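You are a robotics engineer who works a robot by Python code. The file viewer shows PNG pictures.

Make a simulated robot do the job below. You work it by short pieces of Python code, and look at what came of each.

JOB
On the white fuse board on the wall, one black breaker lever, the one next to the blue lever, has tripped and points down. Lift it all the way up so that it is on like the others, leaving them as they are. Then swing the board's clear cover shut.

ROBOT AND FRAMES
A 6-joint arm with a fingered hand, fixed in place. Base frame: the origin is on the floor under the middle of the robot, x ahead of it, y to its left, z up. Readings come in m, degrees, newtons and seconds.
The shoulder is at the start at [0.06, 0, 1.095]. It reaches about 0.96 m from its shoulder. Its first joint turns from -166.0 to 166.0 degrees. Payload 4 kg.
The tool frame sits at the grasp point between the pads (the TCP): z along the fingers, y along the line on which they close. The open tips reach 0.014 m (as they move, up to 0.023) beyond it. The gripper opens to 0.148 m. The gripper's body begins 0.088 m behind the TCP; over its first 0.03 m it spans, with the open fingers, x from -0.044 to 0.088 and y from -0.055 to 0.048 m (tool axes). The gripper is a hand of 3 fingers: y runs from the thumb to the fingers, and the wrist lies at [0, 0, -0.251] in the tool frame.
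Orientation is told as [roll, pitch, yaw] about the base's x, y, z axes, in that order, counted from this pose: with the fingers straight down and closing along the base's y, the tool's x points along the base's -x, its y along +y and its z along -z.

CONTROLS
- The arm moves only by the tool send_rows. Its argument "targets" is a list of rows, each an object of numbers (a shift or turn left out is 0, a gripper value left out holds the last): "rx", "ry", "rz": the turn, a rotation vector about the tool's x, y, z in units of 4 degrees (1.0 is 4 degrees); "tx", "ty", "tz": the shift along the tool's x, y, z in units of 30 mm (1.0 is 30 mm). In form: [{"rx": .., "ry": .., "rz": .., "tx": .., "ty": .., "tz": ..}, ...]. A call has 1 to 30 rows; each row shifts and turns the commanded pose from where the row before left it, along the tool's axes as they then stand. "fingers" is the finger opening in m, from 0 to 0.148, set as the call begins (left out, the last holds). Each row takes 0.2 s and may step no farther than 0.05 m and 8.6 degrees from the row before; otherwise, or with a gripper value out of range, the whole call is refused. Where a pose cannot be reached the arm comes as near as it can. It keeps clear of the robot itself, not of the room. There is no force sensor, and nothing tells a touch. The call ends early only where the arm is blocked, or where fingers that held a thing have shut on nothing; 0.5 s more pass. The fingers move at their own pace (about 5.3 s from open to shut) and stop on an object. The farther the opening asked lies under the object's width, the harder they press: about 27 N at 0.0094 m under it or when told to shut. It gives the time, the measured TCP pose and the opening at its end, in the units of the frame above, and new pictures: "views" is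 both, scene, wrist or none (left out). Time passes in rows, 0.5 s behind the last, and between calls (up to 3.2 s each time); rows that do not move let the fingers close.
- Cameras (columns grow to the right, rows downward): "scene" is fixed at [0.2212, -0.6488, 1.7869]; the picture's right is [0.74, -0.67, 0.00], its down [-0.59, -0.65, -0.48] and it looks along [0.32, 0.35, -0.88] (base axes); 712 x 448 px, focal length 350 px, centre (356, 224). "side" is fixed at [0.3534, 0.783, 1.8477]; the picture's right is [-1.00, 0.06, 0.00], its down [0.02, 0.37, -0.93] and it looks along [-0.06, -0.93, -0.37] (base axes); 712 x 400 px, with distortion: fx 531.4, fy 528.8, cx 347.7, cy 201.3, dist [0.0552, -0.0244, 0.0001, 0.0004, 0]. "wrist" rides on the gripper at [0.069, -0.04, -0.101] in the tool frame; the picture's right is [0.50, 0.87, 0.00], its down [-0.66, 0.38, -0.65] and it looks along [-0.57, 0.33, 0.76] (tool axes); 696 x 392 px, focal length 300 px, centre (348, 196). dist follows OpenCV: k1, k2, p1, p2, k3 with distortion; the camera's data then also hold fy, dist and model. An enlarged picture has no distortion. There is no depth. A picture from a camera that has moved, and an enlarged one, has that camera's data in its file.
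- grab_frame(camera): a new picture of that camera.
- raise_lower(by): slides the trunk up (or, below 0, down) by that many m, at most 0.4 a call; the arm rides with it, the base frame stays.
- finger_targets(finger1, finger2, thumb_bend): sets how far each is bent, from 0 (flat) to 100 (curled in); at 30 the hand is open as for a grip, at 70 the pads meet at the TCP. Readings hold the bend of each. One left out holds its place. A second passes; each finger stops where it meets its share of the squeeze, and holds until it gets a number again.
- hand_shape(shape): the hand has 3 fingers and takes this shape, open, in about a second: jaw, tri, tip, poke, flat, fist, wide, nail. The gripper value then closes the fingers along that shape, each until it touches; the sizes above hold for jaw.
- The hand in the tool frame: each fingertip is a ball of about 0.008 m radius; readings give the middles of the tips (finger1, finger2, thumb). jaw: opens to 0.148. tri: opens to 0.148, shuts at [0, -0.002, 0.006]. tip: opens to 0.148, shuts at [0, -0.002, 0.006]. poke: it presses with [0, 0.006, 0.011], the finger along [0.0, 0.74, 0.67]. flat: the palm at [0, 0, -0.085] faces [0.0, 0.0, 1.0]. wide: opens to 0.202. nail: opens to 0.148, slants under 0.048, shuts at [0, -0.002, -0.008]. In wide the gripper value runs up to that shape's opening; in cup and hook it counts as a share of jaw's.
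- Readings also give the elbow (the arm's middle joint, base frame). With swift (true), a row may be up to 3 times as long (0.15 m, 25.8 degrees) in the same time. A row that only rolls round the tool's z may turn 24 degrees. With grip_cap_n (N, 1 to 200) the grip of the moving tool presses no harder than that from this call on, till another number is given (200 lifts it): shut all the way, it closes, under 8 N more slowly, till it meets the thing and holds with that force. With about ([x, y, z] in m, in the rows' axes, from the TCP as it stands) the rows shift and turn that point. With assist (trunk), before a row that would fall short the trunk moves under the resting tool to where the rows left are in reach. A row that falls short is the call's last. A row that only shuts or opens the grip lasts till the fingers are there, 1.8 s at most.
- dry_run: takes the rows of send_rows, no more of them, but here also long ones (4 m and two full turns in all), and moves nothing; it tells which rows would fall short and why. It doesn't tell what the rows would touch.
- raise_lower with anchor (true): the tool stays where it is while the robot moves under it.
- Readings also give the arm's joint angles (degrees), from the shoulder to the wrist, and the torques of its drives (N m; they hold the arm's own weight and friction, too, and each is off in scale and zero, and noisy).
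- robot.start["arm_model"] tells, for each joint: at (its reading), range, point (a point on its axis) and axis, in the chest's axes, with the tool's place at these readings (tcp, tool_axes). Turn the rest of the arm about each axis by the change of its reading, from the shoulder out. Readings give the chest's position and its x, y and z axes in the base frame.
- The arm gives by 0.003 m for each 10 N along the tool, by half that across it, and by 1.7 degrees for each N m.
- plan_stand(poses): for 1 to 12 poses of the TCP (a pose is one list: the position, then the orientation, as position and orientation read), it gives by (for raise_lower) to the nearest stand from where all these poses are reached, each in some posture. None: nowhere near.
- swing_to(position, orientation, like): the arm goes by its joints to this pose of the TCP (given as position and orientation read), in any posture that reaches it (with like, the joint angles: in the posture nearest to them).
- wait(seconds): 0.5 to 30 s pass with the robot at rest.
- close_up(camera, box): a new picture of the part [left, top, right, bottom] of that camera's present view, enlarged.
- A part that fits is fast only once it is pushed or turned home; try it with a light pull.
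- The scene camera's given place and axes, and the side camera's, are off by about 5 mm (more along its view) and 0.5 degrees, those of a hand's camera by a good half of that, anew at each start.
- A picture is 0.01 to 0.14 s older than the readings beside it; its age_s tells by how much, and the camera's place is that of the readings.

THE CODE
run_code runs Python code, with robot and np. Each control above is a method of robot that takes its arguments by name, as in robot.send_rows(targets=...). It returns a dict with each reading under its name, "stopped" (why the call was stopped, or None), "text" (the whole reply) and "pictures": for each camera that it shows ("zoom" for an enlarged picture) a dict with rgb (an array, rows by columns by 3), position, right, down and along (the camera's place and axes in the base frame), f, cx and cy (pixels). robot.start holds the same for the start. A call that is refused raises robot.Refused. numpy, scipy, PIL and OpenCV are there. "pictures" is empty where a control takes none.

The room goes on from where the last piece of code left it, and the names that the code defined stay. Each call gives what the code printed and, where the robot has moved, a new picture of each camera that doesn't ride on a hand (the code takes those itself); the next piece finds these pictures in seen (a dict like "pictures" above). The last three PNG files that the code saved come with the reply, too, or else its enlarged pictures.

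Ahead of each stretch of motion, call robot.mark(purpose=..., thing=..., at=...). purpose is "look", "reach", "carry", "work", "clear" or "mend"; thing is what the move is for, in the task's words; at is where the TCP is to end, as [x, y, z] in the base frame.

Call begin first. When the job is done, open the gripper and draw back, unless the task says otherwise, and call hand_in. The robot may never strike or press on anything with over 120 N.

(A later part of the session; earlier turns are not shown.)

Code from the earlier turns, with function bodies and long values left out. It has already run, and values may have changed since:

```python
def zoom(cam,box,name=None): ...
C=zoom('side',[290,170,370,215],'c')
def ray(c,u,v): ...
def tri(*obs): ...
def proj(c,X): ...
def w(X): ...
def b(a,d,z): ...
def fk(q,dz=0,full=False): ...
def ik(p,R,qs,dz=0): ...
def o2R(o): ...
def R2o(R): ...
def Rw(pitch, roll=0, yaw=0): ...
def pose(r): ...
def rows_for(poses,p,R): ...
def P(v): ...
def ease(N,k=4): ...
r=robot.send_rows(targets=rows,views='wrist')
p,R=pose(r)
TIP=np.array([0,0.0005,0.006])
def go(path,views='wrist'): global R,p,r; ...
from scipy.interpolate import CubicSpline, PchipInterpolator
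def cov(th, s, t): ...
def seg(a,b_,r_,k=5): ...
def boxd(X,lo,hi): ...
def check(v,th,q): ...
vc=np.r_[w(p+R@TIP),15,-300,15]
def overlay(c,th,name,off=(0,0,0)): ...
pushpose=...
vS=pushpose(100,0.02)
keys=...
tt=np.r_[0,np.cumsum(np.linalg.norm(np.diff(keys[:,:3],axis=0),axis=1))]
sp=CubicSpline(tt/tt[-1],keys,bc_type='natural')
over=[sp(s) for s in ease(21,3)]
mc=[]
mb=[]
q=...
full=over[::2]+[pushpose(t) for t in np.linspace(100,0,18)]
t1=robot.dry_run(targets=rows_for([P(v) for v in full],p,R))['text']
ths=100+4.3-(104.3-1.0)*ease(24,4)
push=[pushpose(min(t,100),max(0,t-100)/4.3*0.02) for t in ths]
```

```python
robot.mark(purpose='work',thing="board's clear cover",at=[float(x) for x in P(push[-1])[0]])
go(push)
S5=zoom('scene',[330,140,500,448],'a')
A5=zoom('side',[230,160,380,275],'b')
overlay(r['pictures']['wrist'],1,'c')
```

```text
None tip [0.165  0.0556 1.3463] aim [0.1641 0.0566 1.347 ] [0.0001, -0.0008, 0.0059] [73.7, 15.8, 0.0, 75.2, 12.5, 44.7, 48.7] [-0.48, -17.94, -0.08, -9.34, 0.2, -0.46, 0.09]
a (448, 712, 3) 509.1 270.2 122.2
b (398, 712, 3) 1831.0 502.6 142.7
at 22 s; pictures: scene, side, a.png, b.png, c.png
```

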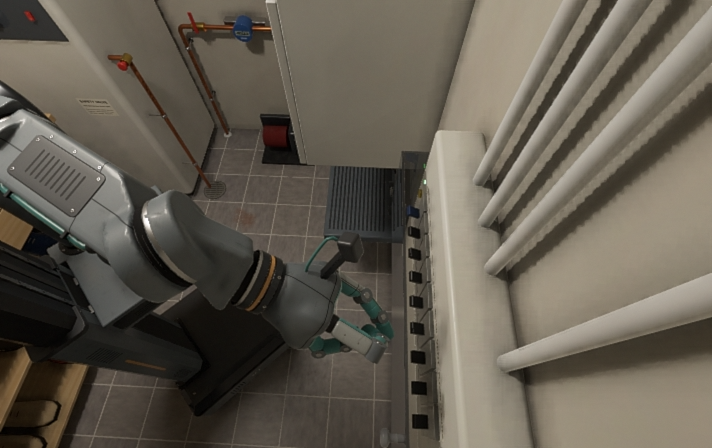

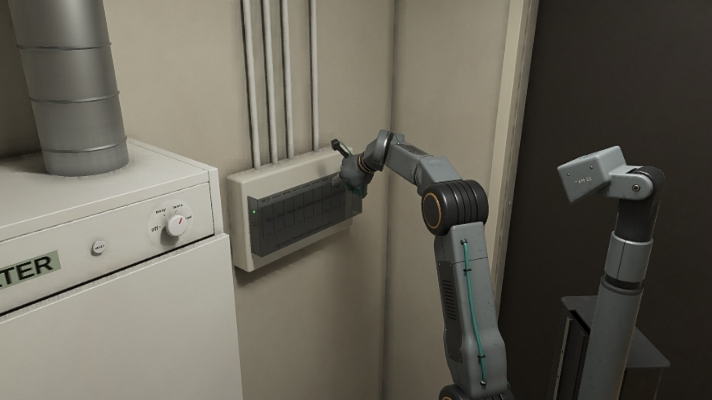

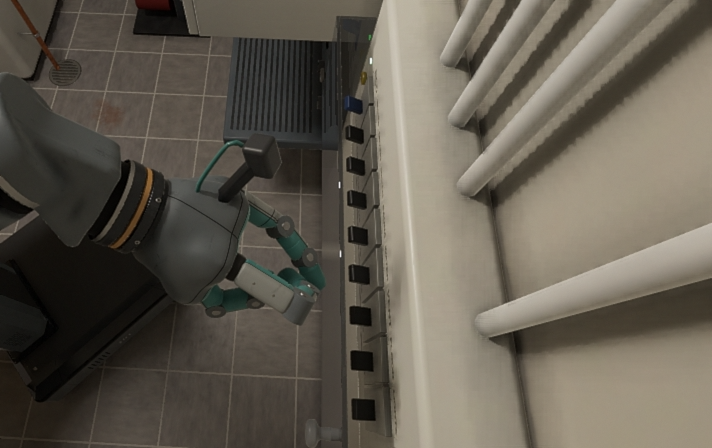

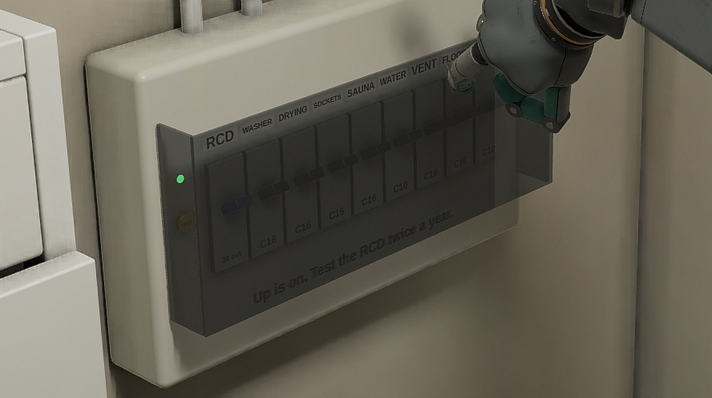

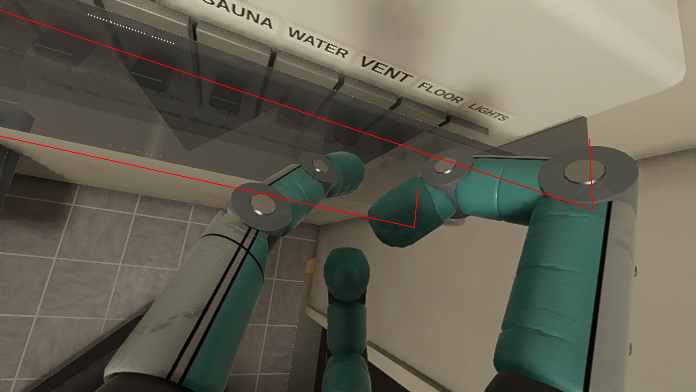

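```python
W5=r['pictures']['wrist']
T1=zoom('scene',[380,140,460,215],'a')
T2=zoom('scene',[370,373,450,448],'b')
T3=zoom('wrist',[440,50,696,200],'c')
```

```text
a (448, 712, 3) 2090.7 -26.3 501.8
b (448, 712, 3) 2090.7 33.4 -890.0
c (392, 696, 3) 783.4 -213.4 381.5
at 22 s; pictures: a.png, b.png, c.png
```

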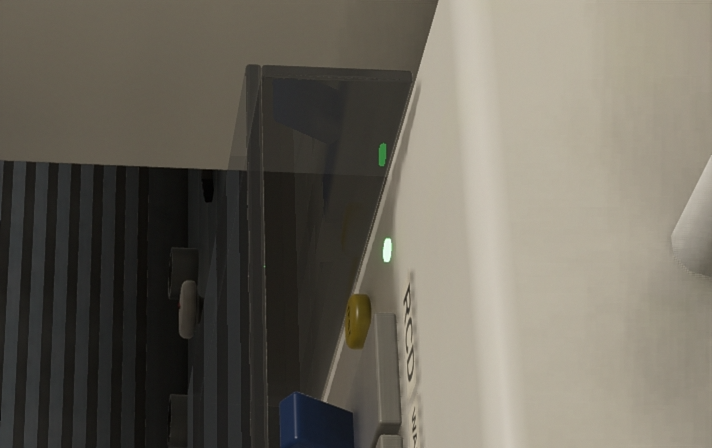

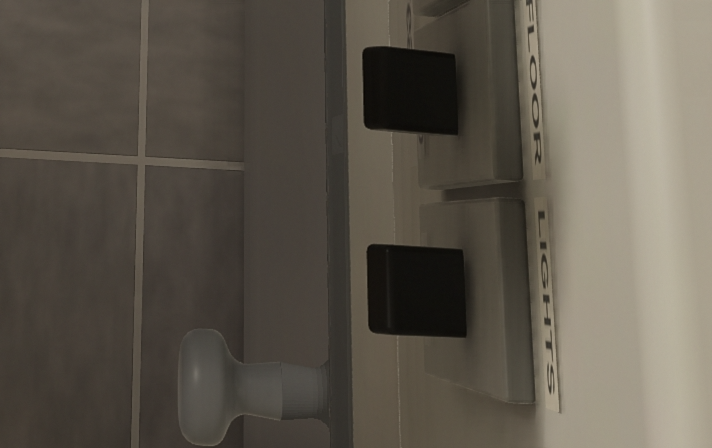

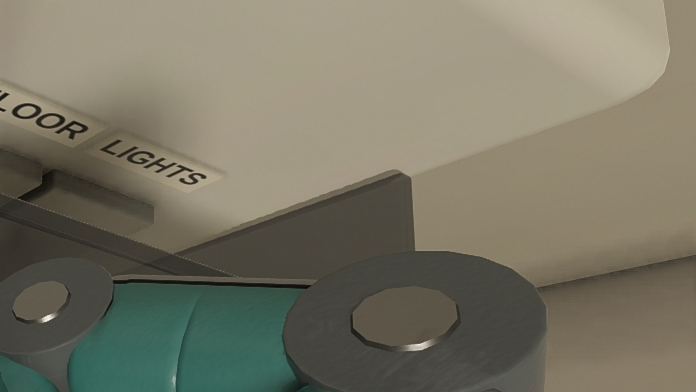

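```python
def onz(c,uv,z):
    pp,d=ray(c,*uv);return w(pp+d*(z-pp[2])/d[2])
e1=onz(T1,(247,67),1.375);e2=onz(T2,(330,440),1.375);e3=onz(T1,(411,73),1.375)
print(e1,e2,e3,np.degrees(np.arctan2(e2[1]-e1[1],e2[0]-e1[0])))
print('wrist flange end',onz(T3,(402,173),1.369),'front edge',onz(T3,(2,190),1.369),onz(T3,(235,276),1.369))
print('tri near corner',w(tri((T1,247,67),(A5,194,137))[0]))
print('far bottom corner',onz(A5,(553,181),1.2165),'near bottom',onz(A5,(207,336),1.2165))
print('label',w(tri((T2,549,411),(C,495,26))[0]),w(tri((T2,549,411),(C,495,26),(T3,200,190))[0]))
```

```text
[-0.0984  0.0361  1.375 ] [0.2789 0.0371 1.375 ] [-0.0984 -0.0052  1.375 ] 0.15386877528159612
wrist flange end [ 0.2961 -0.0039  1.369 ] front edge [0.1899 0.0345 1.369 ] [0.2433 0.0347 1.369 ]
tri near corner [-0.0952  0.0382  1.3756]
far bottom corner [0.3026 0.0398 1.2165] near bottom [-0.095   0.0414  1.2165]
label [ 0.2755 -0.0057  1.3415] [ 0.2749 -0.0059  1.3392]
at 22 s; pictures: none, as the robot has not moved
```

```python
vc=np.r_[w(p+R@TIP),push[-1][3:]]
vE=vc+np.array([-0.02,0.125,0.04,5,0,0])
robot.mark(purpose='clear',thing="board's clear cover",at=[float(x) for x in P(vE)[0]])
go([vc+(vE-vc)*s for s in ease(7,3)],None)
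r=robot.hand_shape(shape='jaw');print(r['text'])
T2b=zoom('scene',[370,373,450,448],'a')
zoom('scene',[370,140,470,330],'b')
zoom('side',[230,160,380,275],'c');
```

```text
None tip [0.1442 0.182  1.3851] aim [0.145  0.1806 1.3863] [0.0001, -0.0008, 0.0059] [79.9, 0.5, 0.0, 85.0, 8.6, 58.5, 41.6] [0.62, -10.46, -0.06, -9.71, 0.22, -0.3, 0.0]
time: 24.7
position: [0.2293, -0.502, 1.3889]
orientation: [0.4, 49.9, 125.0]
width: 0.1395
shape: jaw
bend: [31.0, 31.0, 32.0]
fingertips: [[0.0687, 0.0401, 0.0063], [-0.0689, 0.0398, 0.0071], [0.0, -0.0793, 0.0067]]
joint angles: [79.9, 0.5, 0.0, 84.9, 8.6, 58.5, 41.6]
joint torques: [0.29, -11.11, -0.05, -9.29, 0.24, -0.33, 0.07]
elbow: [0.0656, -0.0404, 1.4863]
trunk travel left (down, up): [-0.526, 0.064]
chest position: [-0.0004, -0.0001, 1.0968]
chest axes: [[1.0, 0.0, 0.0002], [0.0, 1.0, 0.0001], [-0.0002, -0.0001, 1.0]]
a (448, 712, 3) 2090.7 33.4 -890.0
b (448, 712, 3) 825.3 205.1 198.1
c (398, 712, 3) 1831.0 502.6 142.7
at 25 s; pictures: scene, side, a.png, b.png, c.png
```

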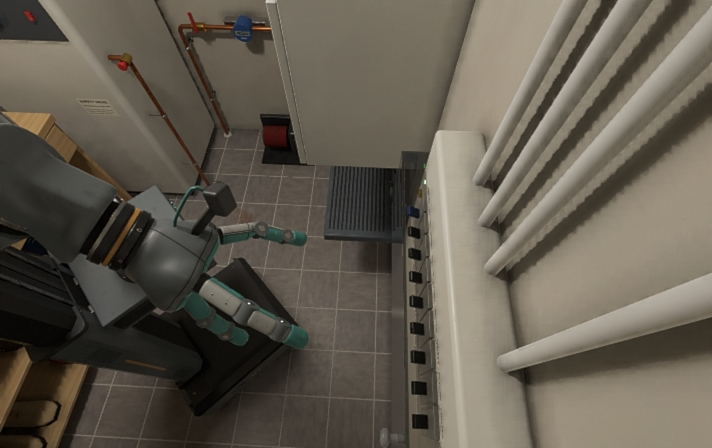

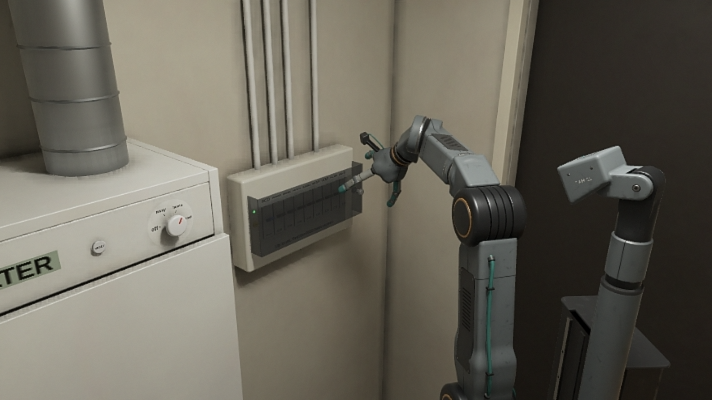

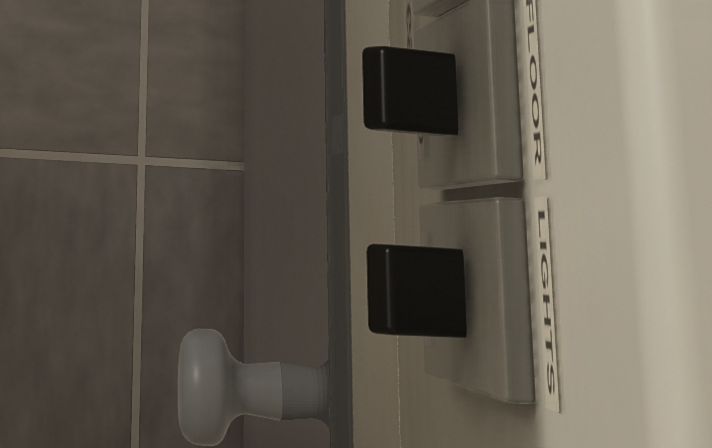

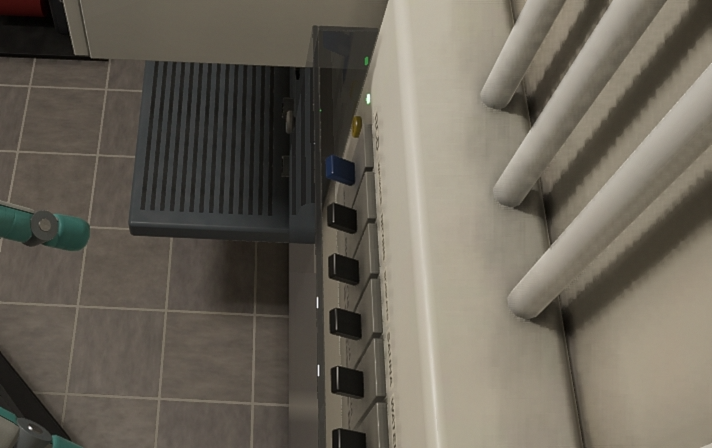

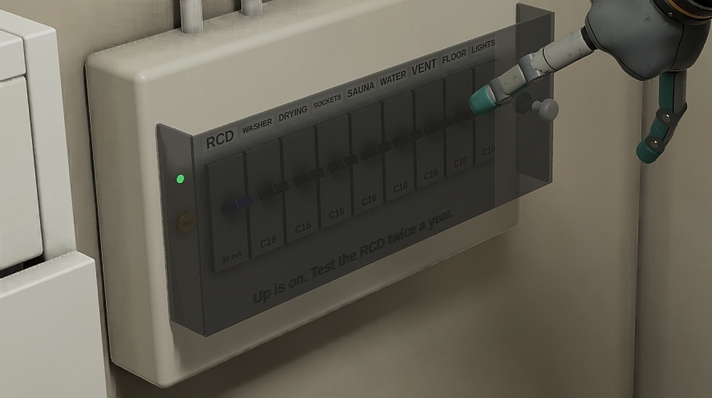

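Request:
hand_in()

```text
Handed in.
```

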